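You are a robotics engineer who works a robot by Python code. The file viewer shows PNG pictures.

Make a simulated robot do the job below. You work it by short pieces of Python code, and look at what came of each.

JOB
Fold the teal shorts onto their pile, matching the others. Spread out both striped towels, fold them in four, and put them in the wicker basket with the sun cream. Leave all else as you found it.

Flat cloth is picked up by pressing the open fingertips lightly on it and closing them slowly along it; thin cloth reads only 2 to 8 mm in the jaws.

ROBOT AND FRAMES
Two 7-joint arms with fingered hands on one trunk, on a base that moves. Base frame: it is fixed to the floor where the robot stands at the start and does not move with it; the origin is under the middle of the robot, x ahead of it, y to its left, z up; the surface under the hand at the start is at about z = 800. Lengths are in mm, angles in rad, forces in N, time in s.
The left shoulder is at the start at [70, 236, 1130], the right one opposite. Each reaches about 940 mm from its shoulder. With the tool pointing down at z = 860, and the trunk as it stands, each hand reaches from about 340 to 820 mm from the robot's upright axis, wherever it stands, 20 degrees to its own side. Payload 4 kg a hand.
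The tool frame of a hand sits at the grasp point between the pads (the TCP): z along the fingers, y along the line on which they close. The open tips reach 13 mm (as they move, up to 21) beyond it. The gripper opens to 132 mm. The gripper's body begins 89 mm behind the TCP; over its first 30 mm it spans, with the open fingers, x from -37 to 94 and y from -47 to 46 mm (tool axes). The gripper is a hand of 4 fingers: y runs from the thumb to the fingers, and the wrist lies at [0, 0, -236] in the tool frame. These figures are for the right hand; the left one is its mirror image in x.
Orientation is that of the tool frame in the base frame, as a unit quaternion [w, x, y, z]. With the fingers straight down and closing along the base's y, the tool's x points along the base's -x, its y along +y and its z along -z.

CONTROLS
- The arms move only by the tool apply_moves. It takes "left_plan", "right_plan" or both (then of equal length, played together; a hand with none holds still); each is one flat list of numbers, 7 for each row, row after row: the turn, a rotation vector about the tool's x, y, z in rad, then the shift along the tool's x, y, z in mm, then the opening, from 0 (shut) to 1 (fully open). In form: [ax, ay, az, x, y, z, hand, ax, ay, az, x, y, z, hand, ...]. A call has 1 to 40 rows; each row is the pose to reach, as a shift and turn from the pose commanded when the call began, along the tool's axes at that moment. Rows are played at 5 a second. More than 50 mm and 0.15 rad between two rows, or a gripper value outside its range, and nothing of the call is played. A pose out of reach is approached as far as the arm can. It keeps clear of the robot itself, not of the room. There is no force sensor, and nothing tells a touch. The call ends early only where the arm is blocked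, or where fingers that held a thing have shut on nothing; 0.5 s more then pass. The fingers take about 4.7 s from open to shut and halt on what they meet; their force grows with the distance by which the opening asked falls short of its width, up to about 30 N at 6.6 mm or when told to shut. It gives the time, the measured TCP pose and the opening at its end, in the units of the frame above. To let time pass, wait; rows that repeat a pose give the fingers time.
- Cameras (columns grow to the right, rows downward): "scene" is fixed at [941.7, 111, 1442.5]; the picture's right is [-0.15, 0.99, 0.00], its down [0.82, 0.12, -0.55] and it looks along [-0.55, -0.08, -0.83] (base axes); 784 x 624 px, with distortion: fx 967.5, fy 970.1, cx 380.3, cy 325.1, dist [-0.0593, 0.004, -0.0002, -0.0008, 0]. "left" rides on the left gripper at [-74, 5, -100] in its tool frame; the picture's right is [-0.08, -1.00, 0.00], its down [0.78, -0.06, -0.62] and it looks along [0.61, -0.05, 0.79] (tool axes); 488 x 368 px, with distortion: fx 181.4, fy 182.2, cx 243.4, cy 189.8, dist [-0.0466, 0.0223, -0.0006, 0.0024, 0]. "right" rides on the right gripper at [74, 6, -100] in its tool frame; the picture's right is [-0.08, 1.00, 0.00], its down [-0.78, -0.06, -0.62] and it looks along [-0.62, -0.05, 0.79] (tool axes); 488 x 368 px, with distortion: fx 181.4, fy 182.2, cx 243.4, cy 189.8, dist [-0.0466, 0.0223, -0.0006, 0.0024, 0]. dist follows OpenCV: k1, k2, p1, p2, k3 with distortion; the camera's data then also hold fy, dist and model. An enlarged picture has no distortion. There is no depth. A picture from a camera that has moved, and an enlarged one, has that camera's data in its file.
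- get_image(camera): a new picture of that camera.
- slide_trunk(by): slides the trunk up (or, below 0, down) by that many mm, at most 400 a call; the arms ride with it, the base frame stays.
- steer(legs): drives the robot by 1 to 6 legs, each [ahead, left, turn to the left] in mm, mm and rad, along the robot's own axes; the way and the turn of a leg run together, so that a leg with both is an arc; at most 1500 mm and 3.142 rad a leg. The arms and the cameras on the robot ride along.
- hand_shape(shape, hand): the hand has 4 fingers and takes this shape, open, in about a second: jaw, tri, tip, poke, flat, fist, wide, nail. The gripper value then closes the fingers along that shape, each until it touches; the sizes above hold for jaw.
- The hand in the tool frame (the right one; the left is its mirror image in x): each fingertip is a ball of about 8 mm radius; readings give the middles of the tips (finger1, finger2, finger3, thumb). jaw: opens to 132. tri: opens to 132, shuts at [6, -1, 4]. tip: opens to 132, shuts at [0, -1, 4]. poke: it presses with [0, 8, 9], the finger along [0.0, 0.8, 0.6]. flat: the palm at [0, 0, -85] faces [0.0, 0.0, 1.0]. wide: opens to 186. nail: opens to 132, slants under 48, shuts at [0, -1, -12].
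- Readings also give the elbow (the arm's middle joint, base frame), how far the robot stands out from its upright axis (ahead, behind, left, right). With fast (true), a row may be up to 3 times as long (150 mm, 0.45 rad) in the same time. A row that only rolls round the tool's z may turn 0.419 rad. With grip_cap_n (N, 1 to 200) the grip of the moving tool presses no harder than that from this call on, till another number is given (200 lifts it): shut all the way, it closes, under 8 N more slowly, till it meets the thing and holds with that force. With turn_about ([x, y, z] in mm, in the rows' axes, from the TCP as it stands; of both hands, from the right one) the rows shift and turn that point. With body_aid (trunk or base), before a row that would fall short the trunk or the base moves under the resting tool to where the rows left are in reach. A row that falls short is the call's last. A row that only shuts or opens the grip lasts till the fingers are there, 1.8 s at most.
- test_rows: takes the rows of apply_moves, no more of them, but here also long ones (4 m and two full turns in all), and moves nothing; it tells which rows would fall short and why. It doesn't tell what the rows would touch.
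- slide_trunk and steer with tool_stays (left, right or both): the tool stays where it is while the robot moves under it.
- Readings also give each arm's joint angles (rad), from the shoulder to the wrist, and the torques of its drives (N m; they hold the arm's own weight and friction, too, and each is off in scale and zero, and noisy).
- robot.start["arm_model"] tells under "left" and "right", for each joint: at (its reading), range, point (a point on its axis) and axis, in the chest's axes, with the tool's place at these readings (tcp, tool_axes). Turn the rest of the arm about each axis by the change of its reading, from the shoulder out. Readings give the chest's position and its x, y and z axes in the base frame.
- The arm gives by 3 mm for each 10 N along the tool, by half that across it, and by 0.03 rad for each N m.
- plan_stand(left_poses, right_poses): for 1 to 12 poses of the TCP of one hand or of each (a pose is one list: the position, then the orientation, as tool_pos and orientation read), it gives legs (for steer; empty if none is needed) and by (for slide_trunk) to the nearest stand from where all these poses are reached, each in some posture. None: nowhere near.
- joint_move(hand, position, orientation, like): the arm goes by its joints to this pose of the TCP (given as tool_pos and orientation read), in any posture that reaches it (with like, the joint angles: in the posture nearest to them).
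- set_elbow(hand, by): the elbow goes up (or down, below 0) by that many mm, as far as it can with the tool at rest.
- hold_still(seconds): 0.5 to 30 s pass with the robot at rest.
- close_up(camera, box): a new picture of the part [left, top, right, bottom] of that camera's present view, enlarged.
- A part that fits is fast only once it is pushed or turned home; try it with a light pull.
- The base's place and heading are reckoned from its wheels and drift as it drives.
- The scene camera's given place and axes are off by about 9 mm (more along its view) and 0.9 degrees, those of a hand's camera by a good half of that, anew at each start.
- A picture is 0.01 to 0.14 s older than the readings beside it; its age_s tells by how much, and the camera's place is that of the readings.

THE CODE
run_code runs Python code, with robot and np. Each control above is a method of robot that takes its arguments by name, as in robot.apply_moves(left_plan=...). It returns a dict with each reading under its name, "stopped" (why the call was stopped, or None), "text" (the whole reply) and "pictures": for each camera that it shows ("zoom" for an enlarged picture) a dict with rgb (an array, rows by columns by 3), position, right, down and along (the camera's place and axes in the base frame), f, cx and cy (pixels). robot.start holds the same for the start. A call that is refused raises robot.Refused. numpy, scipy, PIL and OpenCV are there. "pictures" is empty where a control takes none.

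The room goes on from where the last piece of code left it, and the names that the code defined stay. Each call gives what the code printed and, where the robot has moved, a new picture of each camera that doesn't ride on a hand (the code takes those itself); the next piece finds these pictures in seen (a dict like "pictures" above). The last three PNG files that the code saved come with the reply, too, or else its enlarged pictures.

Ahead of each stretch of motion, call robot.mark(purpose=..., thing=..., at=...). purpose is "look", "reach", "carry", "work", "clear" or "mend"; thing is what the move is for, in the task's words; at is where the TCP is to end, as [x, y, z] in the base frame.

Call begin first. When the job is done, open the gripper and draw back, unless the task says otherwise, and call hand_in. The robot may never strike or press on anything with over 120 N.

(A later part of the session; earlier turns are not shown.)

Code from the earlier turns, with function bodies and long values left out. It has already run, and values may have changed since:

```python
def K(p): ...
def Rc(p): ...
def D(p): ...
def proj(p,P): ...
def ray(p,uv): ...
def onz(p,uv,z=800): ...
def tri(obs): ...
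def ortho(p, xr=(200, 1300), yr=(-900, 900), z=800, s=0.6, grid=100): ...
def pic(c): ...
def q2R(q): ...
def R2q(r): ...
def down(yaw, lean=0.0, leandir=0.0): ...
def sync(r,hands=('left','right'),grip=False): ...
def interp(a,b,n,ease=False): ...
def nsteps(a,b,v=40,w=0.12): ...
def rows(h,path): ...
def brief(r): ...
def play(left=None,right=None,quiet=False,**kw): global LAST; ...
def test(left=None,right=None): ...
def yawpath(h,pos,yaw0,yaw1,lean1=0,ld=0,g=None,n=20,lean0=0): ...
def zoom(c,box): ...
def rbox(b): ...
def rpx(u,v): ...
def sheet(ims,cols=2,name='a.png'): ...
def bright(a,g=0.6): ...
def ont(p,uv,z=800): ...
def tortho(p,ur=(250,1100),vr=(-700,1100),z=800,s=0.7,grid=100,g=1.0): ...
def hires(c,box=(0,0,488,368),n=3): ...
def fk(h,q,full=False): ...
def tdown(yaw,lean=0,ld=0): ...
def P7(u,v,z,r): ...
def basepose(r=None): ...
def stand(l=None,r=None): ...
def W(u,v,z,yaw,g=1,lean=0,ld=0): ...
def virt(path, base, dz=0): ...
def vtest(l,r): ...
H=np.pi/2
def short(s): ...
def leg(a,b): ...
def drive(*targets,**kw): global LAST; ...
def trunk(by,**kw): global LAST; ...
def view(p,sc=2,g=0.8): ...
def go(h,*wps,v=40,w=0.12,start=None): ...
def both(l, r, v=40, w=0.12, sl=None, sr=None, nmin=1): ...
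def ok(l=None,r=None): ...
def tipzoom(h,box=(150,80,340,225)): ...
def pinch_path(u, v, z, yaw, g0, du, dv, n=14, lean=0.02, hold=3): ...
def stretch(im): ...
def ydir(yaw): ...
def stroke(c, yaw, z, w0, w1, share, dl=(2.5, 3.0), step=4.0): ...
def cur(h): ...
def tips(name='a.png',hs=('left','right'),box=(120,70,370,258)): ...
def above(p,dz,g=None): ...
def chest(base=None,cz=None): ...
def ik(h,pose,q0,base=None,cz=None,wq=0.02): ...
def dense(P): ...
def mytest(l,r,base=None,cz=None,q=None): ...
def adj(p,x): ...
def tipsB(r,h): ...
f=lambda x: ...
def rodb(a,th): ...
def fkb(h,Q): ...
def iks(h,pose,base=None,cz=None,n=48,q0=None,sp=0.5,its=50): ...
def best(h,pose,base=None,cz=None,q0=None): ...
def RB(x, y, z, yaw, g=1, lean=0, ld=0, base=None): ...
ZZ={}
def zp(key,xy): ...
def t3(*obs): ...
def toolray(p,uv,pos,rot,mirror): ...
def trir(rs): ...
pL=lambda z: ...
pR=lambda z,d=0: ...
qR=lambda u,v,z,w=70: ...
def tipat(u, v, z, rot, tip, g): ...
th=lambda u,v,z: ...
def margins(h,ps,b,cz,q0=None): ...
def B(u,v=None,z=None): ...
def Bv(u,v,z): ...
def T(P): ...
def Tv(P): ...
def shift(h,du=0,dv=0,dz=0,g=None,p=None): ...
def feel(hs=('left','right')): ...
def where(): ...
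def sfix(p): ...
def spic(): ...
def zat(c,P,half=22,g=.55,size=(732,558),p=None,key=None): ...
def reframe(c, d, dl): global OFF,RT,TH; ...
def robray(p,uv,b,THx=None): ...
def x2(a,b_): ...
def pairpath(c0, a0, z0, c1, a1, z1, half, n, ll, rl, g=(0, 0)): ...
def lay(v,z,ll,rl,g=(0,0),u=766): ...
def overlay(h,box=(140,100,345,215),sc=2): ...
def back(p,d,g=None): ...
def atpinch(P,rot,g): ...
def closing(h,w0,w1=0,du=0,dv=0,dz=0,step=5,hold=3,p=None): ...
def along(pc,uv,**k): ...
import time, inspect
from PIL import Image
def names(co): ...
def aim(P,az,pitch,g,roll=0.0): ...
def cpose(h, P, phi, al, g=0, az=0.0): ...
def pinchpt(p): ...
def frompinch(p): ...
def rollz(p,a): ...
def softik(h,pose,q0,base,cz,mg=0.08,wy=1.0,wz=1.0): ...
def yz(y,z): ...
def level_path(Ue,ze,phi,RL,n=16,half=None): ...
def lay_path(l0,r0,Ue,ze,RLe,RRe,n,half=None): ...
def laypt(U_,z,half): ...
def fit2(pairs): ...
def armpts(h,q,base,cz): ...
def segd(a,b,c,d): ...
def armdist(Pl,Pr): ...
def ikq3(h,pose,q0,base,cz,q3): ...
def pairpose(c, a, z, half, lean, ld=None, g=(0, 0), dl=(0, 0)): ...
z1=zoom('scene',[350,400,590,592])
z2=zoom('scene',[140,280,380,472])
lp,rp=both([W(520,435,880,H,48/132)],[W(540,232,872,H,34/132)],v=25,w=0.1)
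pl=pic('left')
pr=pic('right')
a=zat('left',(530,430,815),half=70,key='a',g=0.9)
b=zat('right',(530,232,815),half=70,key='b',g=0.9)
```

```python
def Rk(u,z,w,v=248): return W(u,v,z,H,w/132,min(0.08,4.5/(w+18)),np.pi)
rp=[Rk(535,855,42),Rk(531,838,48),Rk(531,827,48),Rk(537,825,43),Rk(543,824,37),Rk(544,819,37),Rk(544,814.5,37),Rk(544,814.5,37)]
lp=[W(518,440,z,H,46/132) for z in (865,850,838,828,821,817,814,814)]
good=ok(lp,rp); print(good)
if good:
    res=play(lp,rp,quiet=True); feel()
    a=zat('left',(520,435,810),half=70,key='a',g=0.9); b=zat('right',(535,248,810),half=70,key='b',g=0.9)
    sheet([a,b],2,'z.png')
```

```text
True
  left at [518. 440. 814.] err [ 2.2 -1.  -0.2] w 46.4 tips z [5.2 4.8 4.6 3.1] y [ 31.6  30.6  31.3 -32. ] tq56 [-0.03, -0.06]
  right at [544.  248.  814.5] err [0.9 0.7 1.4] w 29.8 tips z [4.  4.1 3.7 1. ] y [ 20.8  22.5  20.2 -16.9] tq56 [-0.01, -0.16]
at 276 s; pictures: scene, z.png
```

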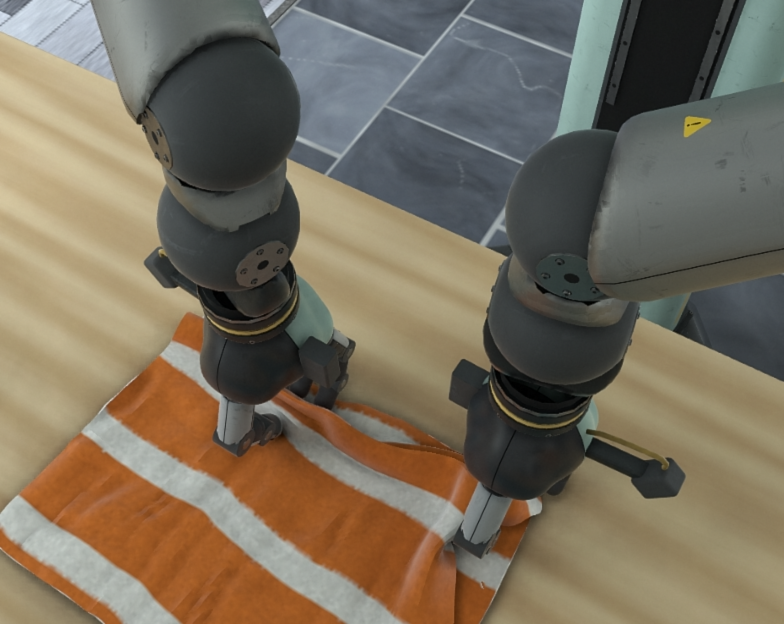

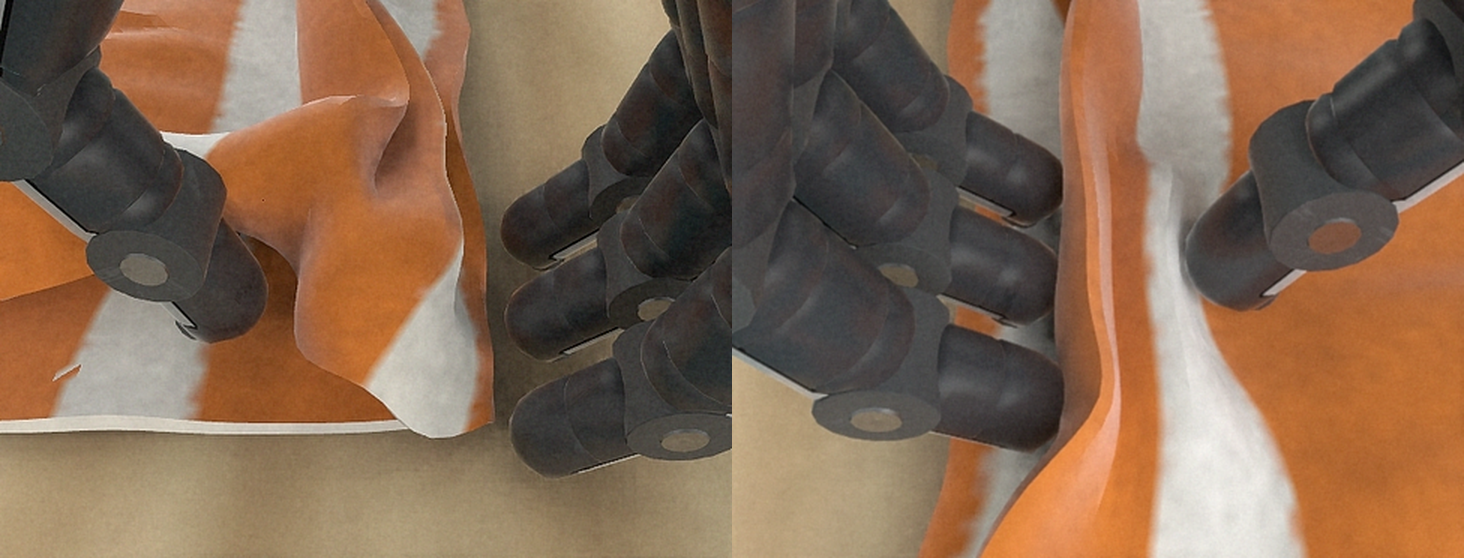

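```python
n=13
rp=[Rk(544-(w-37)/2-3*min(1,i/3),814.8,w) for i,w in enumerate(np.linspace(41,92,n))]
lp=[]
for i in range(n):
    w=max(0,46-4.6*(i+1)); lp.append(W(518-(46-w)*0.42,440,814,H,w/132))
res=play(lp+[lp[-1]],rp+[rp[-1]],quiet=True); feel()
a=zat('left',(510,435,810),half=70,key='a',g=0.9); b=zat('right',(520,248,810),half=90,key='b',g=0.9)
sheet([a,b],2,'z.png')
```

```text
left at [498.7 440.  814. ] err [ 1.4 -1.1  0.4] w 0.0 tips z [5.1 6.  6.4 4.4] y [ -1.    6.9   3.8 -16.7] tq56 [-0.04, -0.04]
  right at [513.5 248.  814.8] err [1.4 0.4 2. ] w 93.5 tips z [5.1 6.6 5.  2.9] y [ 53.7  54.5  53.3 -62.2] tq56 [0.07, -0.05]
at 279 s; pictures: scene, z.png
```

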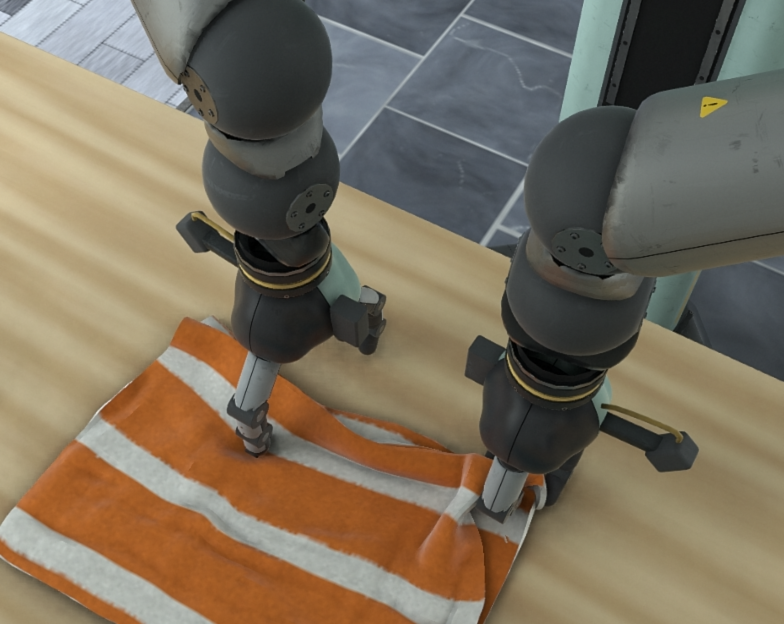

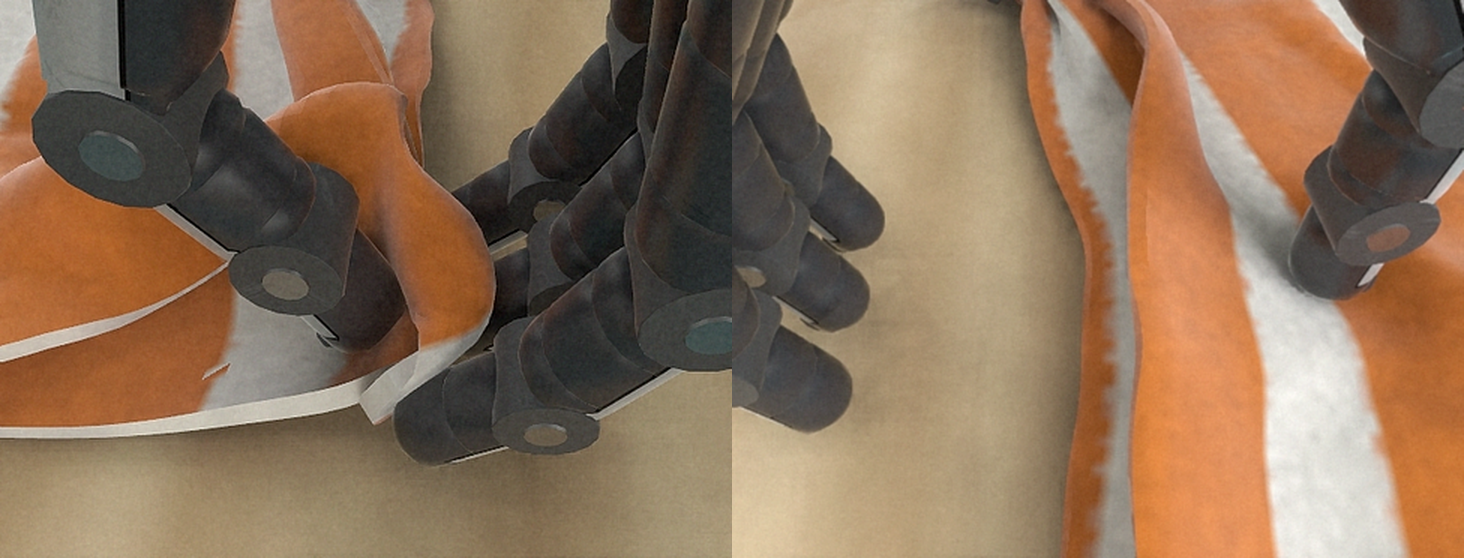

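```python
a=zat('left',(502,445,815),half=32,key='a',g=0.75)
z1=zoom('scene',[420,420,620,580])
pl=pic('left'); pr=pic('right')
sheet([a,Image.fromarray(z1['rgb'])],2,'z.png'); sheet([view(pl,2),view(pr,2)],2,'hands.png')
```

```text
at 280 s; pictures: z.png, hands.png
```

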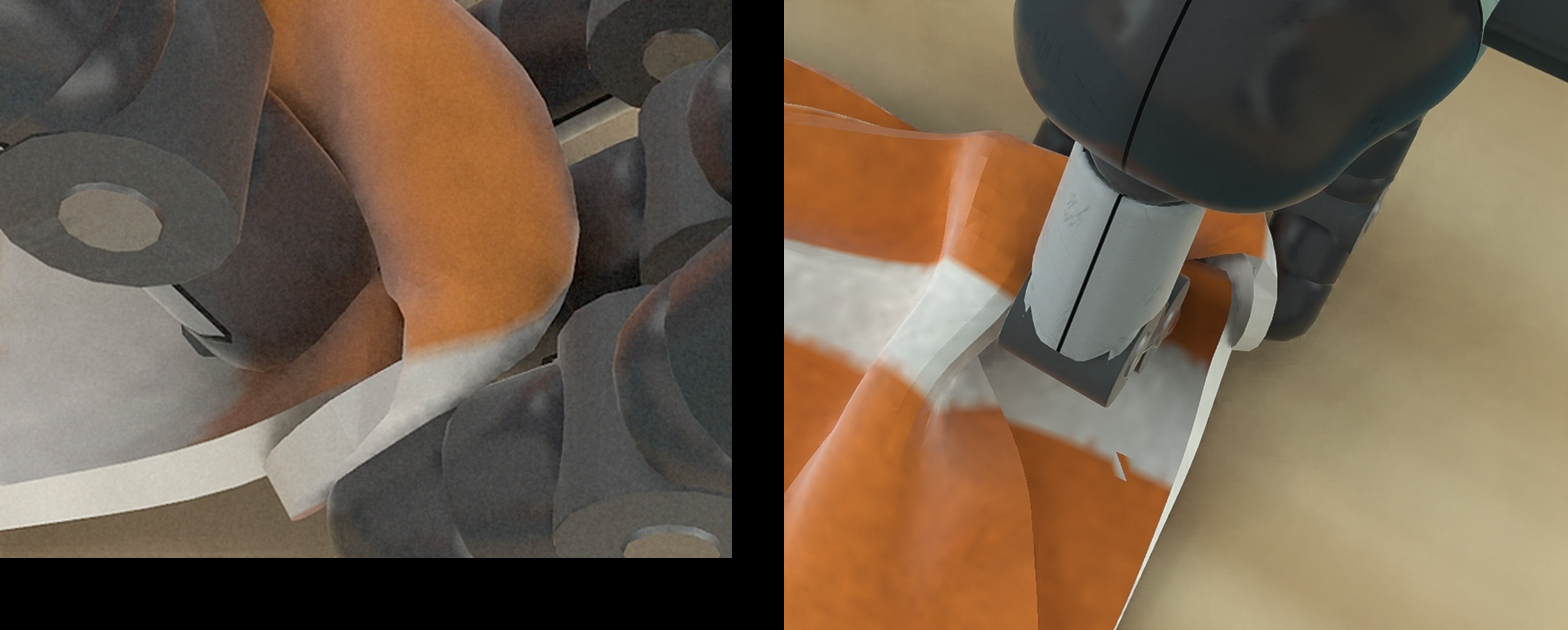

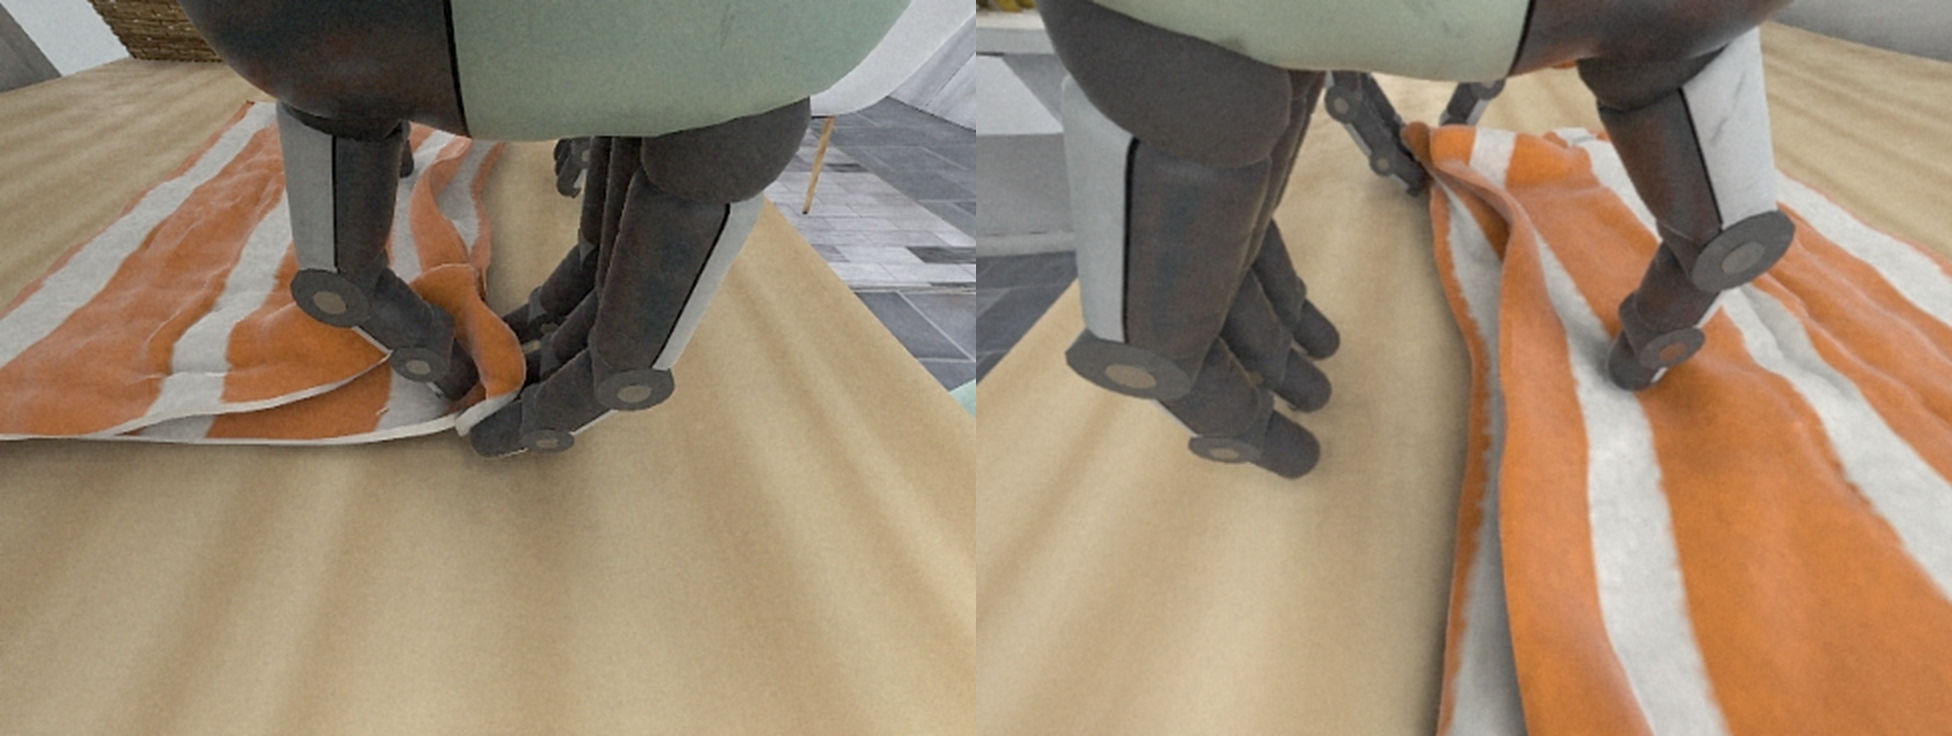

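```python
robot.mark(purpose="mend", thing="orange striped towel: take it by the open edge to let the pleat hang out", at=list(B(680,415,815)))
lp=[W(499,440,817,H,14/132),W(502,441,819,H,26/132),W(507,442,822,H,38/132),W(514,444,830,H,46/132),W(524,446,848,H,52/132),W(550,440,872,H,58/132),W(590,432,884,H,64/132),W(630,424,884,H,70/132),W(662,418,874,H,70/132),W(678,416,860,H,70/132)]
rp=[Rk(513.5,818,92),Rk(513.5,823,92),Rk(513.5,832,90),Rk(516,846,86),W(526,244,862,H,82/132),W(552,234,876,H,77/132),W(590,218,884,H,72/132),W(630,200,884,H,70/132),W(665,188,874,H,70/132),W(684,183,860,H,70/132)]
good=ok(lp,rp); print(good, margins('left',[W(690,416,812,H)],basepose(),1291),margins('right',[W(695,183,812,H)],basepose(),1291))
if good:
    res=play(lp,rp,quiet=True); where()
    pl=pic('left'); pr=pic('right')
    sheet([view(pl,2),view(pr,2)],2,'hands.png')
    sheet([tortho([pl],(450,800),(280,500),808,2.5,25),tortho([pr],(450,800),(100,320),808,2.5,25)],2,'o.png')
```

```text
True [0.4] [0.31]
left [680.4 414.3 859.3] w 69.5 z axis [ 0.  0. -1.] y axis [-1.  0. -0.]
right [685.9 182.8 859.8] w 70.0 z axis [ 0. -0. -1.] y axis [-1. -0. -0.]
at 283 s; pictures: scene, hands.png, o.png
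```

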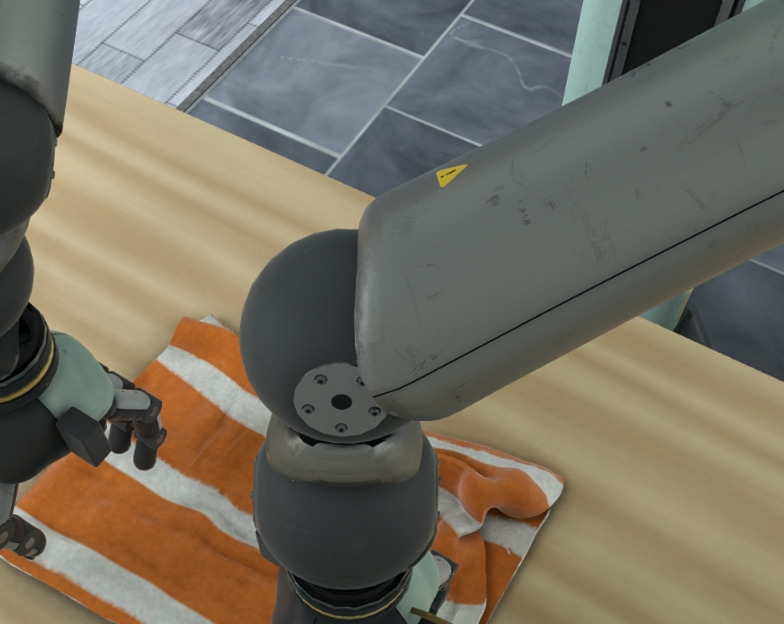

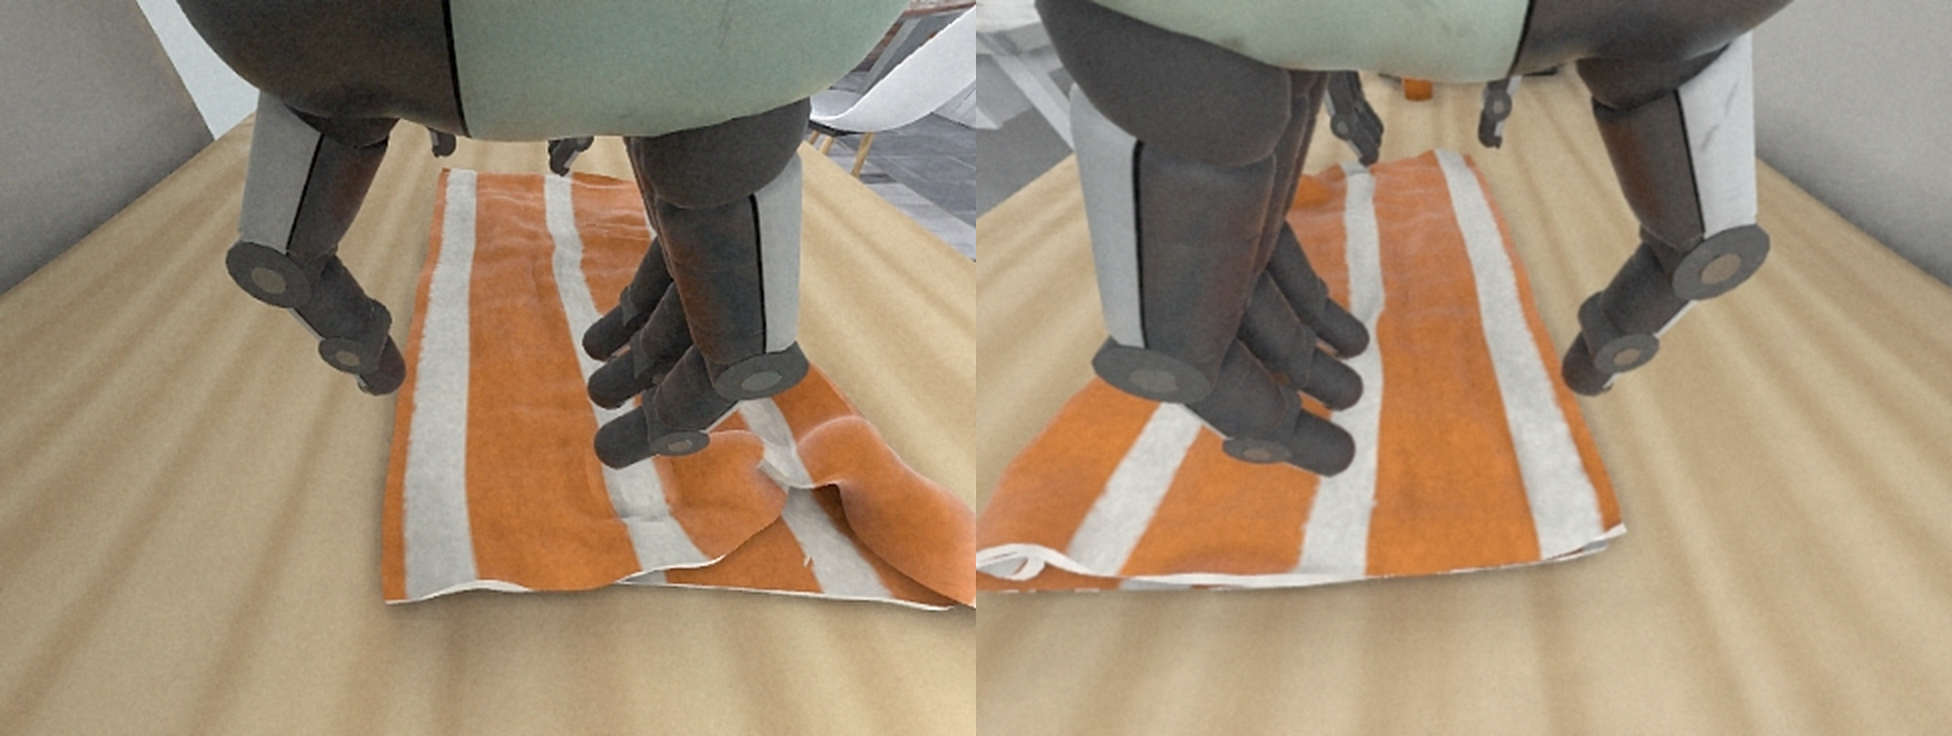

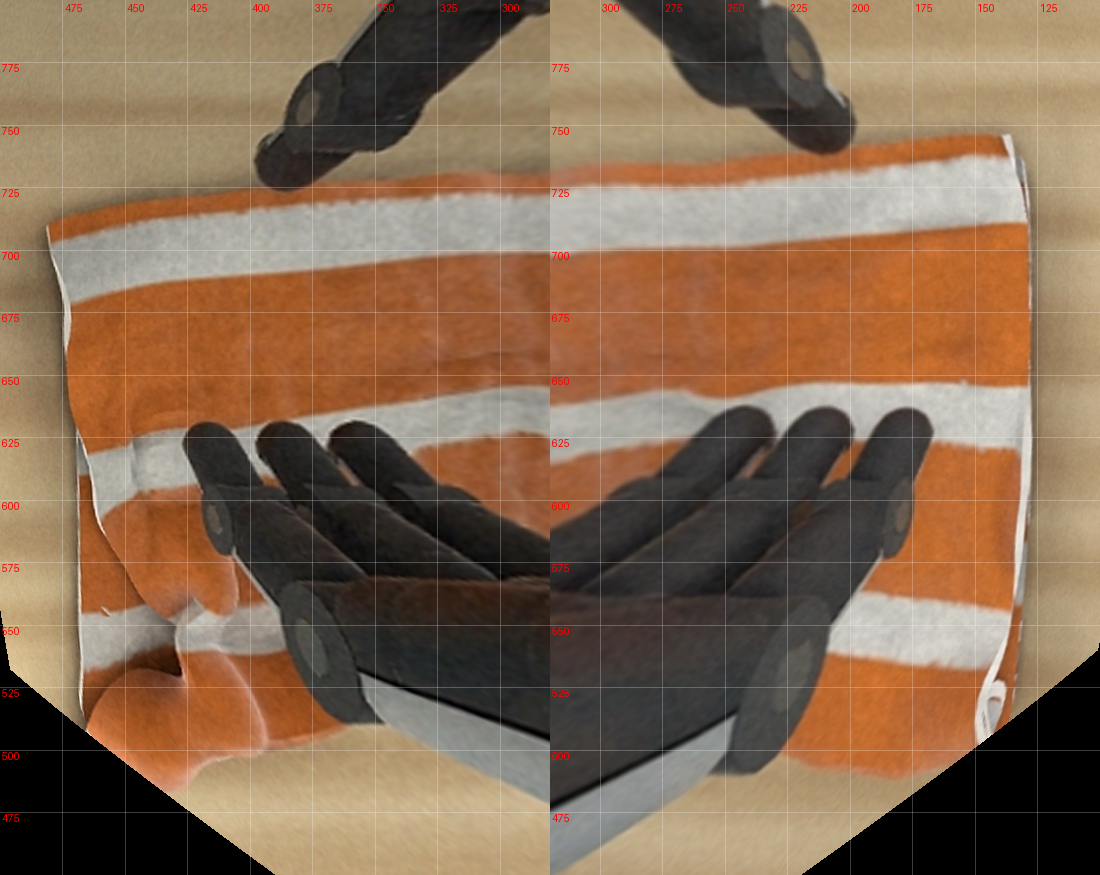

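```python
sL=stroke((660,424),H,811.5,70,0,0.5); sR=stroke((677,178),H,813,70,0,0.5)
lp=[above(sL[0],28),above(sL[0],14),above(sL[0],6),above(sL[0],2),sL[0]]
rp=[above(sR[0],28),above(sR[0],14),above(sR[0],6),above(sR[0],2),sR[0]]
res=play(lp+sL[1:8],rp+sR[1:8],quiet=True); feel()
a=zat('left',(660,424,815),half=75,key='a',g=0.8); b=zat('right',(677,178,815),half=75,key='b',g=0.8)
sheet([a,b],2,'z.png')
```

```text
left at [660.  424.  811.5] err [ 1.5 -2.2  4.6] w 42.7 tips z [4.6 5.2 4.6 3.5] y [ 29.8  29.   30.2 -31.7] tq56 [0.36, -0.59]
  right at [677. 178. 813.] err [ 1.6 -0.1  4.4] w 41.5 tips z [5.  5.6 4.9 4.5] y [ 29.4  29.3  29.5 -29.9] tq56 [0.52, -0.13]
at 286 s; pictures: scene, z.png
```

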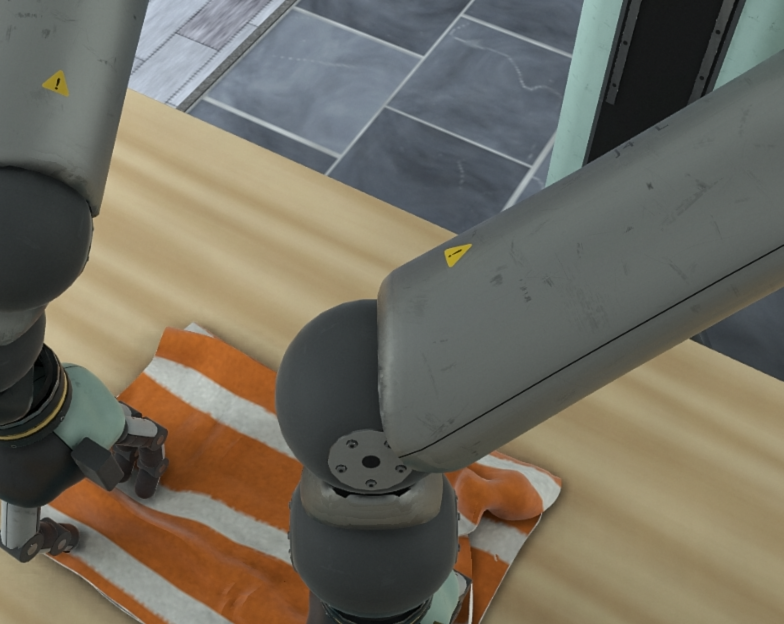

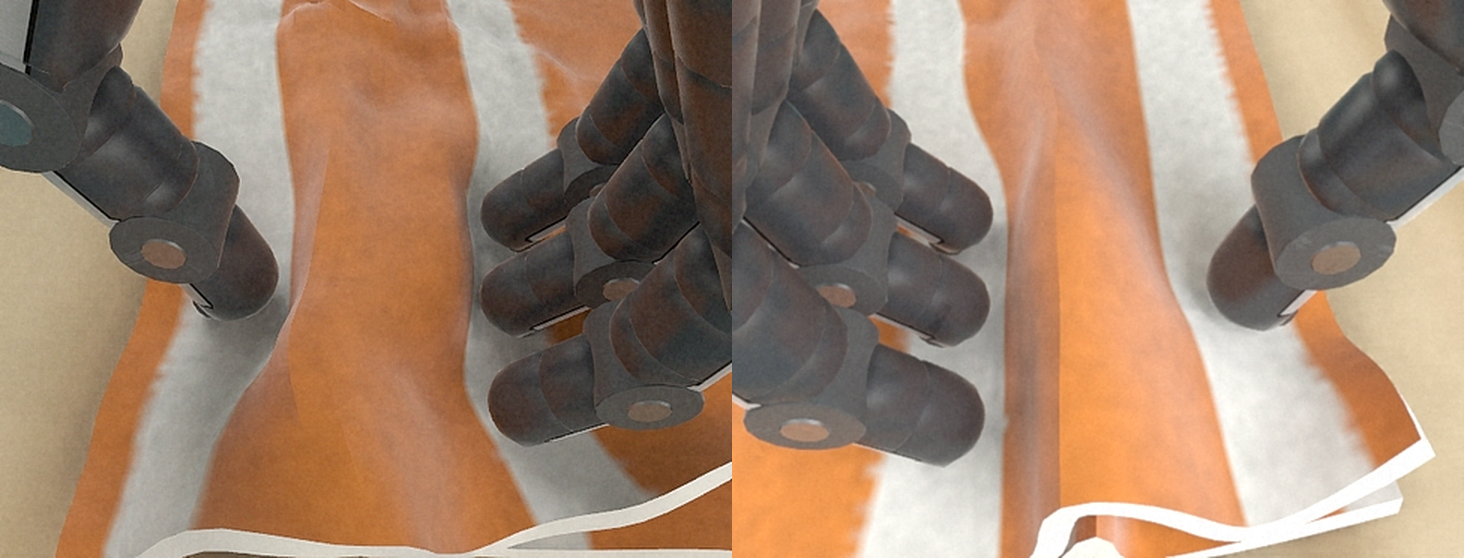

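```python
res=play(sL[8:]+[sL[-1]]*2,sR[8:]+[sR[-1]]*2,quiet=True); feel()
a=zat('left',(660,424,815),half=75,key='a',g=0.8); b=zat('right',(677,178,815),half=75,key='b',g=0.8)
sheet([a,b],2,'z.png')
```

```text
left at [660.  424.  811.5] err [ 2.1 -2.3  4.1] w 18.4 tips z [4.6 4.7 3.8 1. ] y [ 14.6  17.   15.  -12.6] tq56 [0.37, -0.6]
  right at [677. 178. 813.] err [1.6 0.3 3.3] w 16.2 tips z [3.4 5.3 3.8 0.4] y [ 13.1  16.   13.7 -10.7] tq56 [-0.18, -0.38]
at 289 s; pictures: scene, z.png
```

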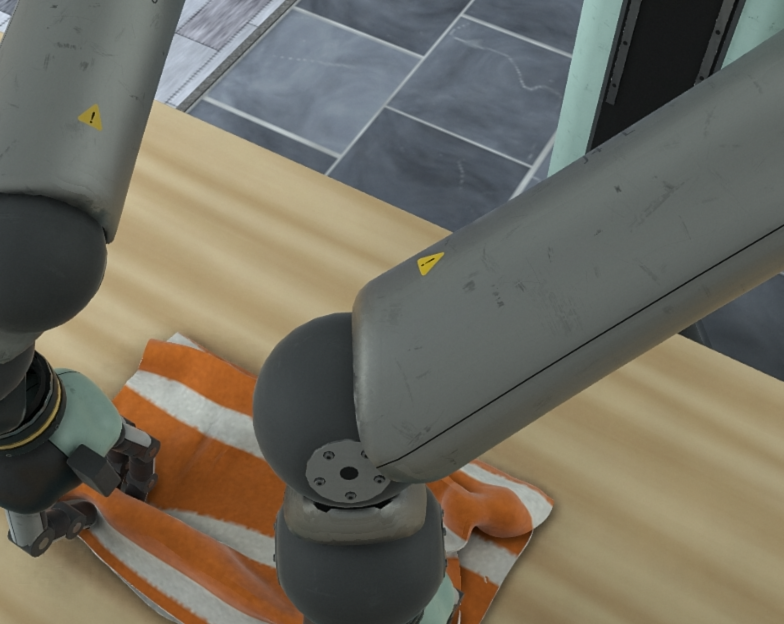

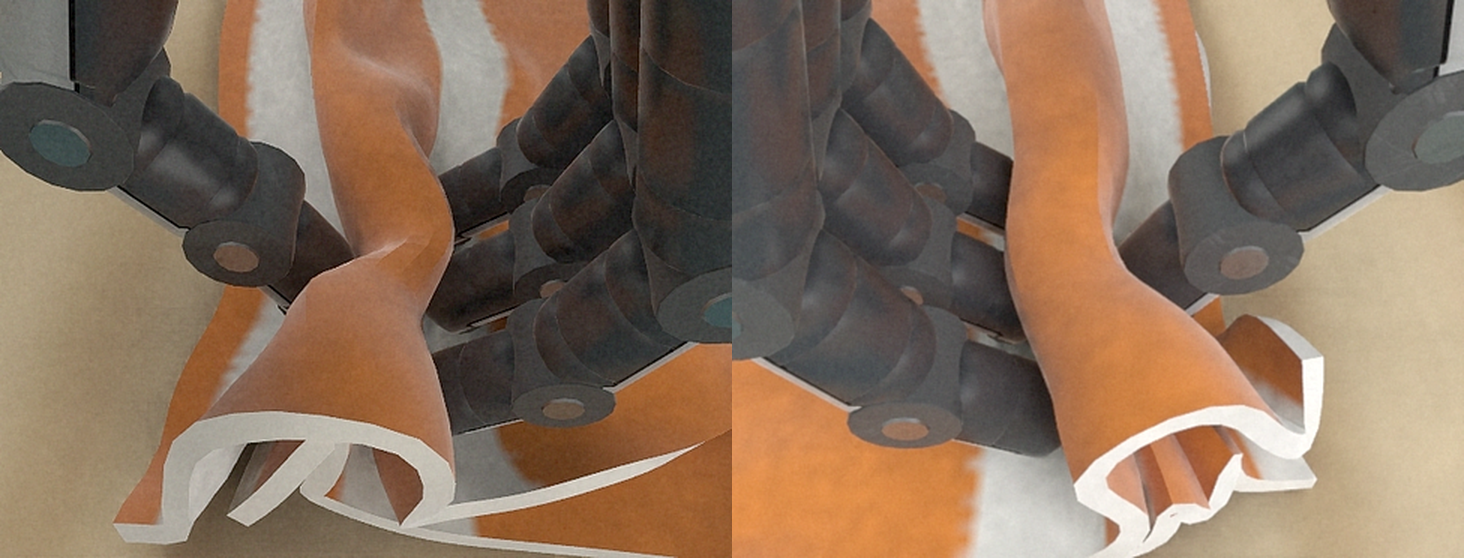

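```python
robot.mark(purpose="mend", thing="orange striped towel: let the fold hang out straight", at=list(B(400,424,1005)))
pts=[(668,820),(662,832),(648,852),(628,878),(603,906),(573,935),(538,962),(500,984),(462,998),(430,1004),(408,1005),(400,1005)]
lp,rp=[],[]
for i,(u,z) in enumerate(pts):
    s=min(1,(i+1)/8)
    lp.append(W(u-8+4*s,424-9*s,z,H,0,0.08*(1-s),np.pi)); rp.append(W(u+9-6*s,178-8*s,z,H,0,0.08*(1-s),np.pi))
good=ok(lp,rp); print(good,np.round(mytest(lp,rp)[0],1))
if good:
    res=play(lp,rp,quiet=True); where(); time.sleep(1)
    pl=pic('left'); pr=pic('right')
    sheet([view(pl,2),view(pr,2)],2,'hands.png')
```

```text
True [  0.   0. 194. 377.]
left [ 398.1  412.8 1005.5] w 15.3 z axis [ 0. -0. -1.] y axis [-1. -0. -0.]
right [ 403.1  170.  1006.2] w 12.9 z axis [ 0.  0. -1.] y axis [-1.  0. -0.]
at 293 s; pictures: scene, hands.png
```

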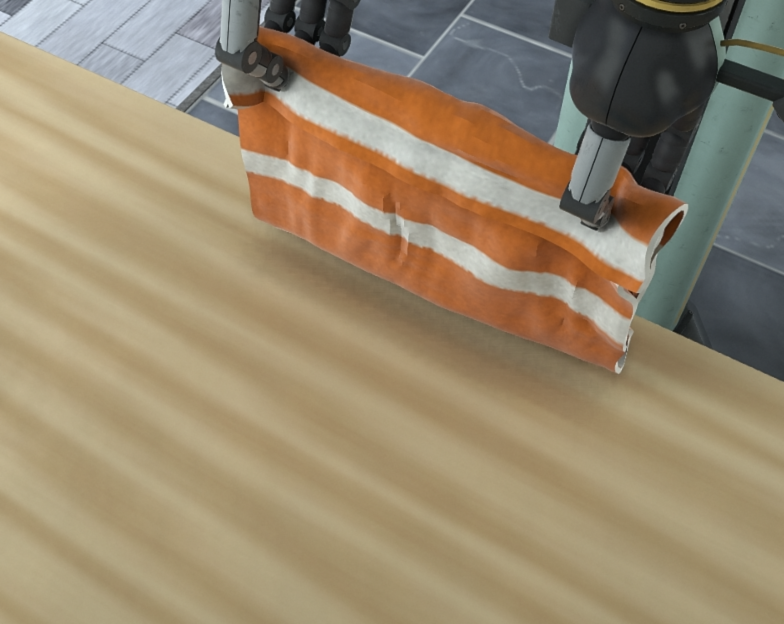

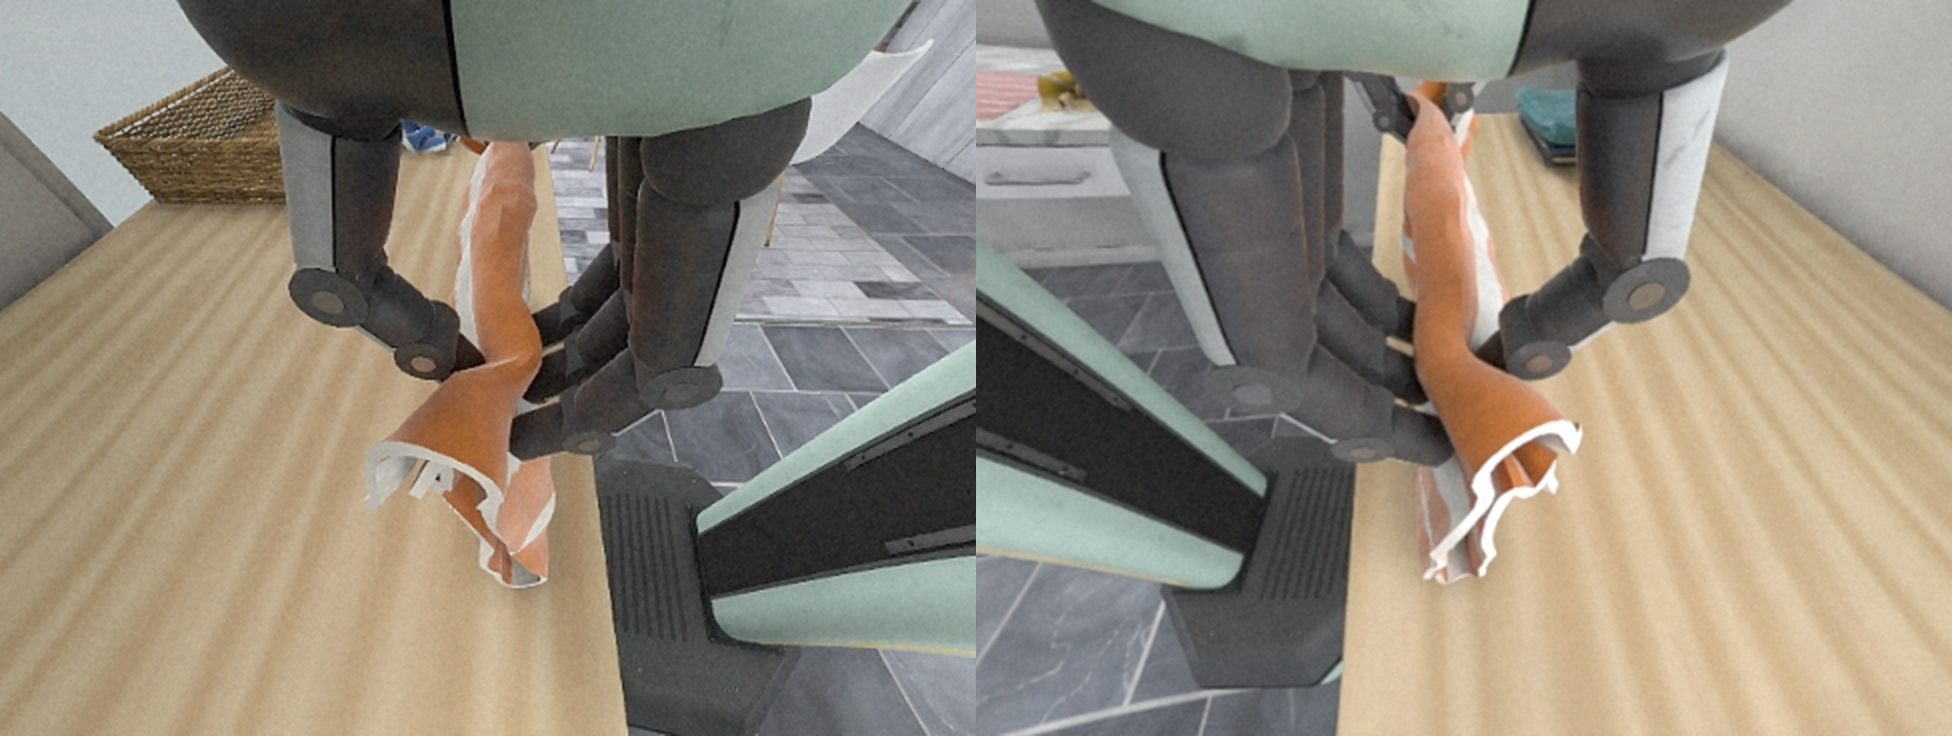

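```python
ps=spic()
z1=zoom('scene',[540,150,740,400]); z2=zoom('scene',[180,10,400,260])
a=zat('left',(398,450,930),half=70,key='a',g=0.8); b=zat('right',(403,135,930),half=70,key='b',g=0.8)
sheet([Image.fromarray(z1['rgb']),Image.fromarray(z2['rgb']),a,b],2,'z.png')
for xy in ((620,374),(430,300),(256,219)):
    o,d=ray(ps,xy) if False else (None,None)
    P1=ont(ps,xy,800)[0]; P2=ont(ps,xy,900)[0]; t=(410-P1[0])/(P2[0]-P1[0]); print(np.round(P1+t*(P2-P1)))
```

```text
[410. 442. 836.]
[410. 280. 817.]
[410. 108. 816.]
at 294 s; pictures: z.png
```

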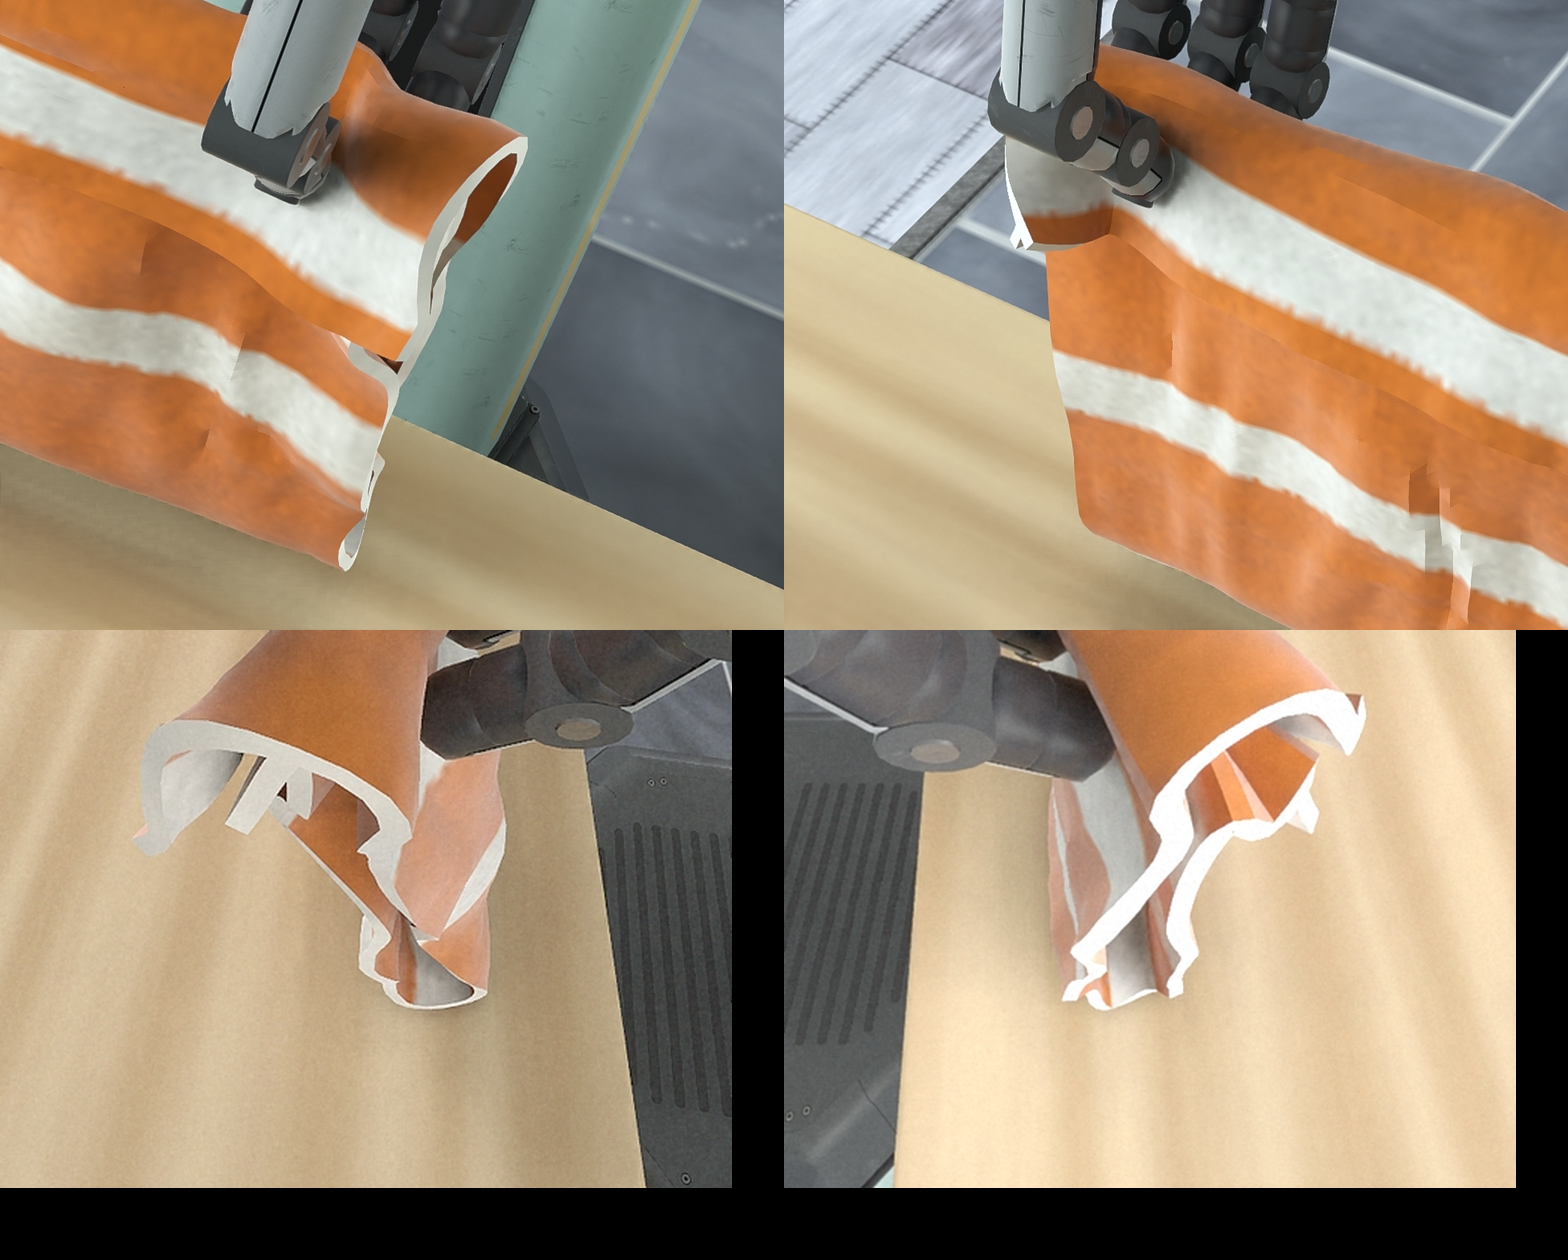

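```python
pts=[(408,990,0),(424,976,0),(444,961,0.02),(464,945,0.05),(484,929,0.1),(504,912,0.15),(524,895,0.2),(544,879,0.25),(564,864,0.3),(584,853,0.35),(602,847,0.4),(607,841,0.4),(602,832,0.38),(595,824,0.3),(589,819,0.18)]
lp=[W(u-4,415,z,H,0,ln,0) for u,z,ln in pts]; rp=[W(u+3,170,z,H,0,ln,0) for u,z,ln in pts]
good=ok(lp,rp); print(good)
robot.mark(purpose="work", thing="orange striped towel: lay it back folded in half", at=list(lp[-1][0]))
if good:
    res=play(lp,rp,quiet=True); feel()
    pl=pic('left'); pr=pic('right')
    sheet([view(pl,2),view(pr,2)],2,'hands.png')
```

```text
True
  left at [585. 415. 819.] err [ 3.1 -1.7  1. ] w 12.1 tips z [4.4 5.  4.9 1.8] y [ 10.9  13.6  12.  -12.9] tq56 [-0.29, 0.41]
  right at [592. 170. 819.] err [ 1.4 -0.8  2.8] w 10.7 tips z [3.8 6.7 4.4 1.7] y [  8.8  14.3   9.5 -11.2] tq56 [-0.6, 0.54]
at 298 s; pictures: scene, hands.png
```

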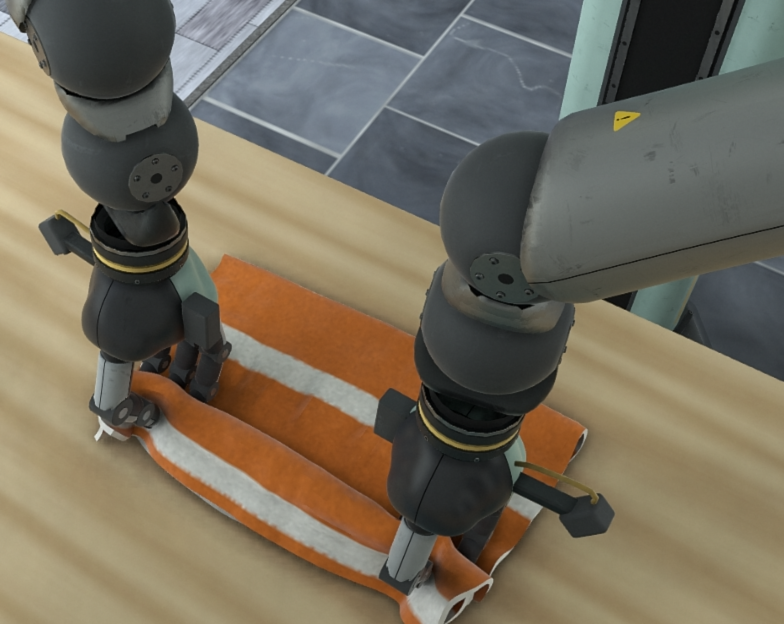

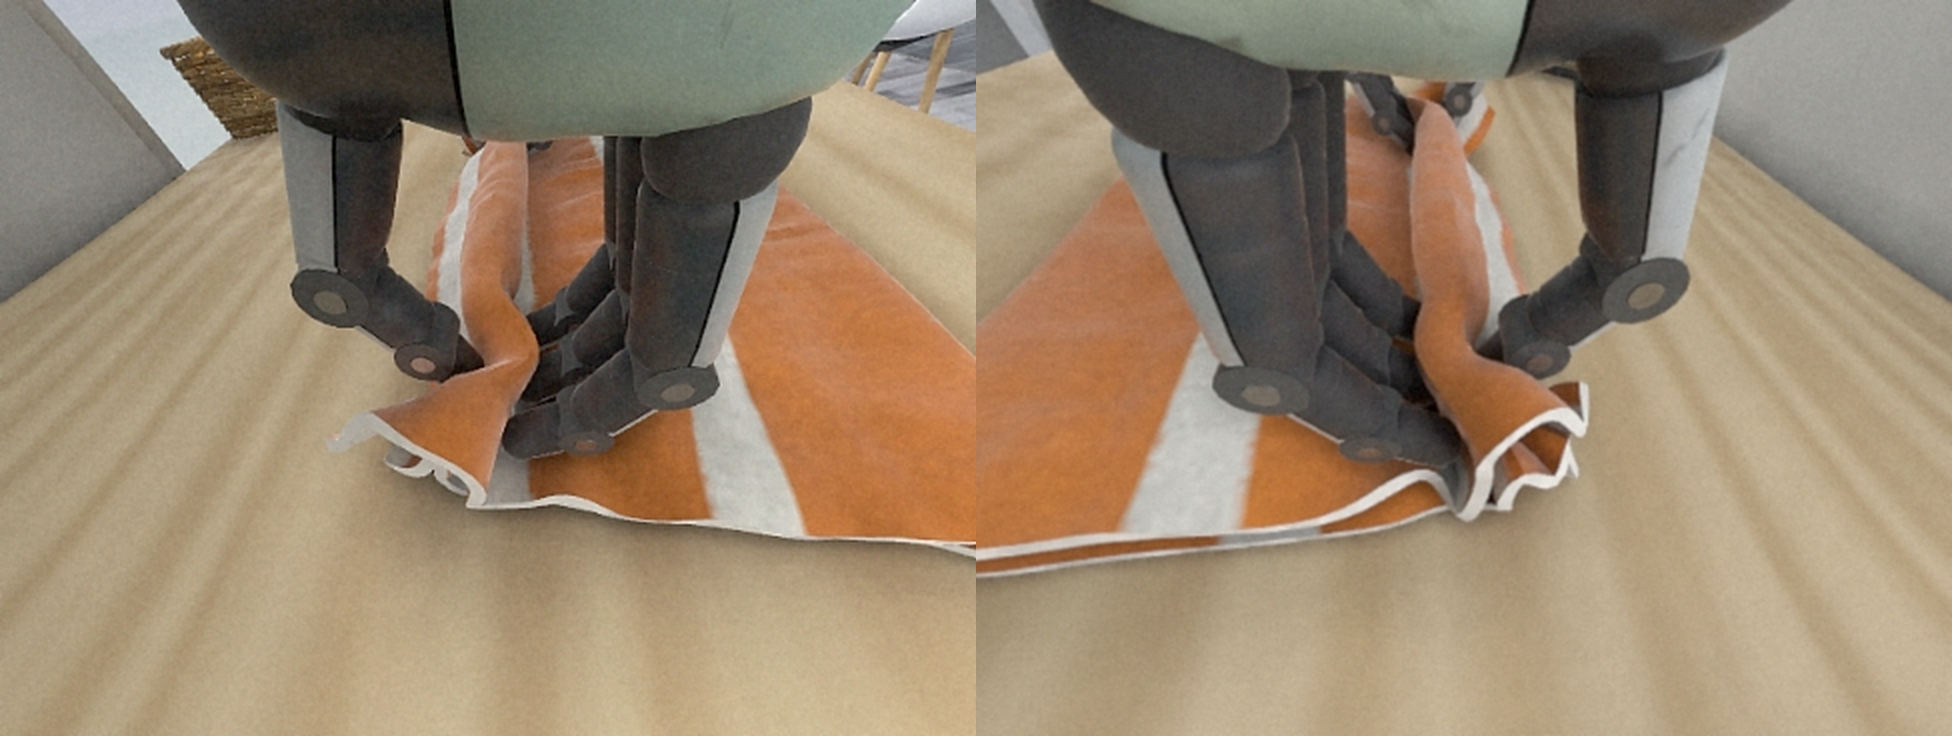

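```python
sL=stroke((585,415),H,814,12,76,0.5,step=5); sR=stroke((592,170),H,815.5,12,76,0.5,step=5)
def slide(path,du): 
    n=len(path)-1
    return [(p[0]+Bv(du*i/n,0,0),p[1],p[2]) for i,p in enumerate(path)]
lp=[W(585,415,817,H,0,0.04,0)]+slide(sL,35); rp=[W(592,170,818.5,H,0,0.04,0)]+slide(sR,35)
res=play(lp,rp,quiet=True); feel()
pl=pic('left'); pr=pic('right')
sheet([view(pl,2),view(pr,2)],2,'hands.png')
```

```text
left at [620. 415. 814.] err [ 2.6 -1.8  2.9] w 77.5 tips z [5.1 6.2 4.9 3.9] y [ 46.8  46.8  47.4 -47.8] tq56 [0.1, -0.06]
  right at [627.  170.  815.5] err [ 0.  -0.4  2.1] w 76.2 tips z [4.9 4.7 4.3 4.3] y [ 45.8  46.   45.9 -46.9] tq56 [0.08, -0.05]
at 301 s; pictures: scene, hands.png
```

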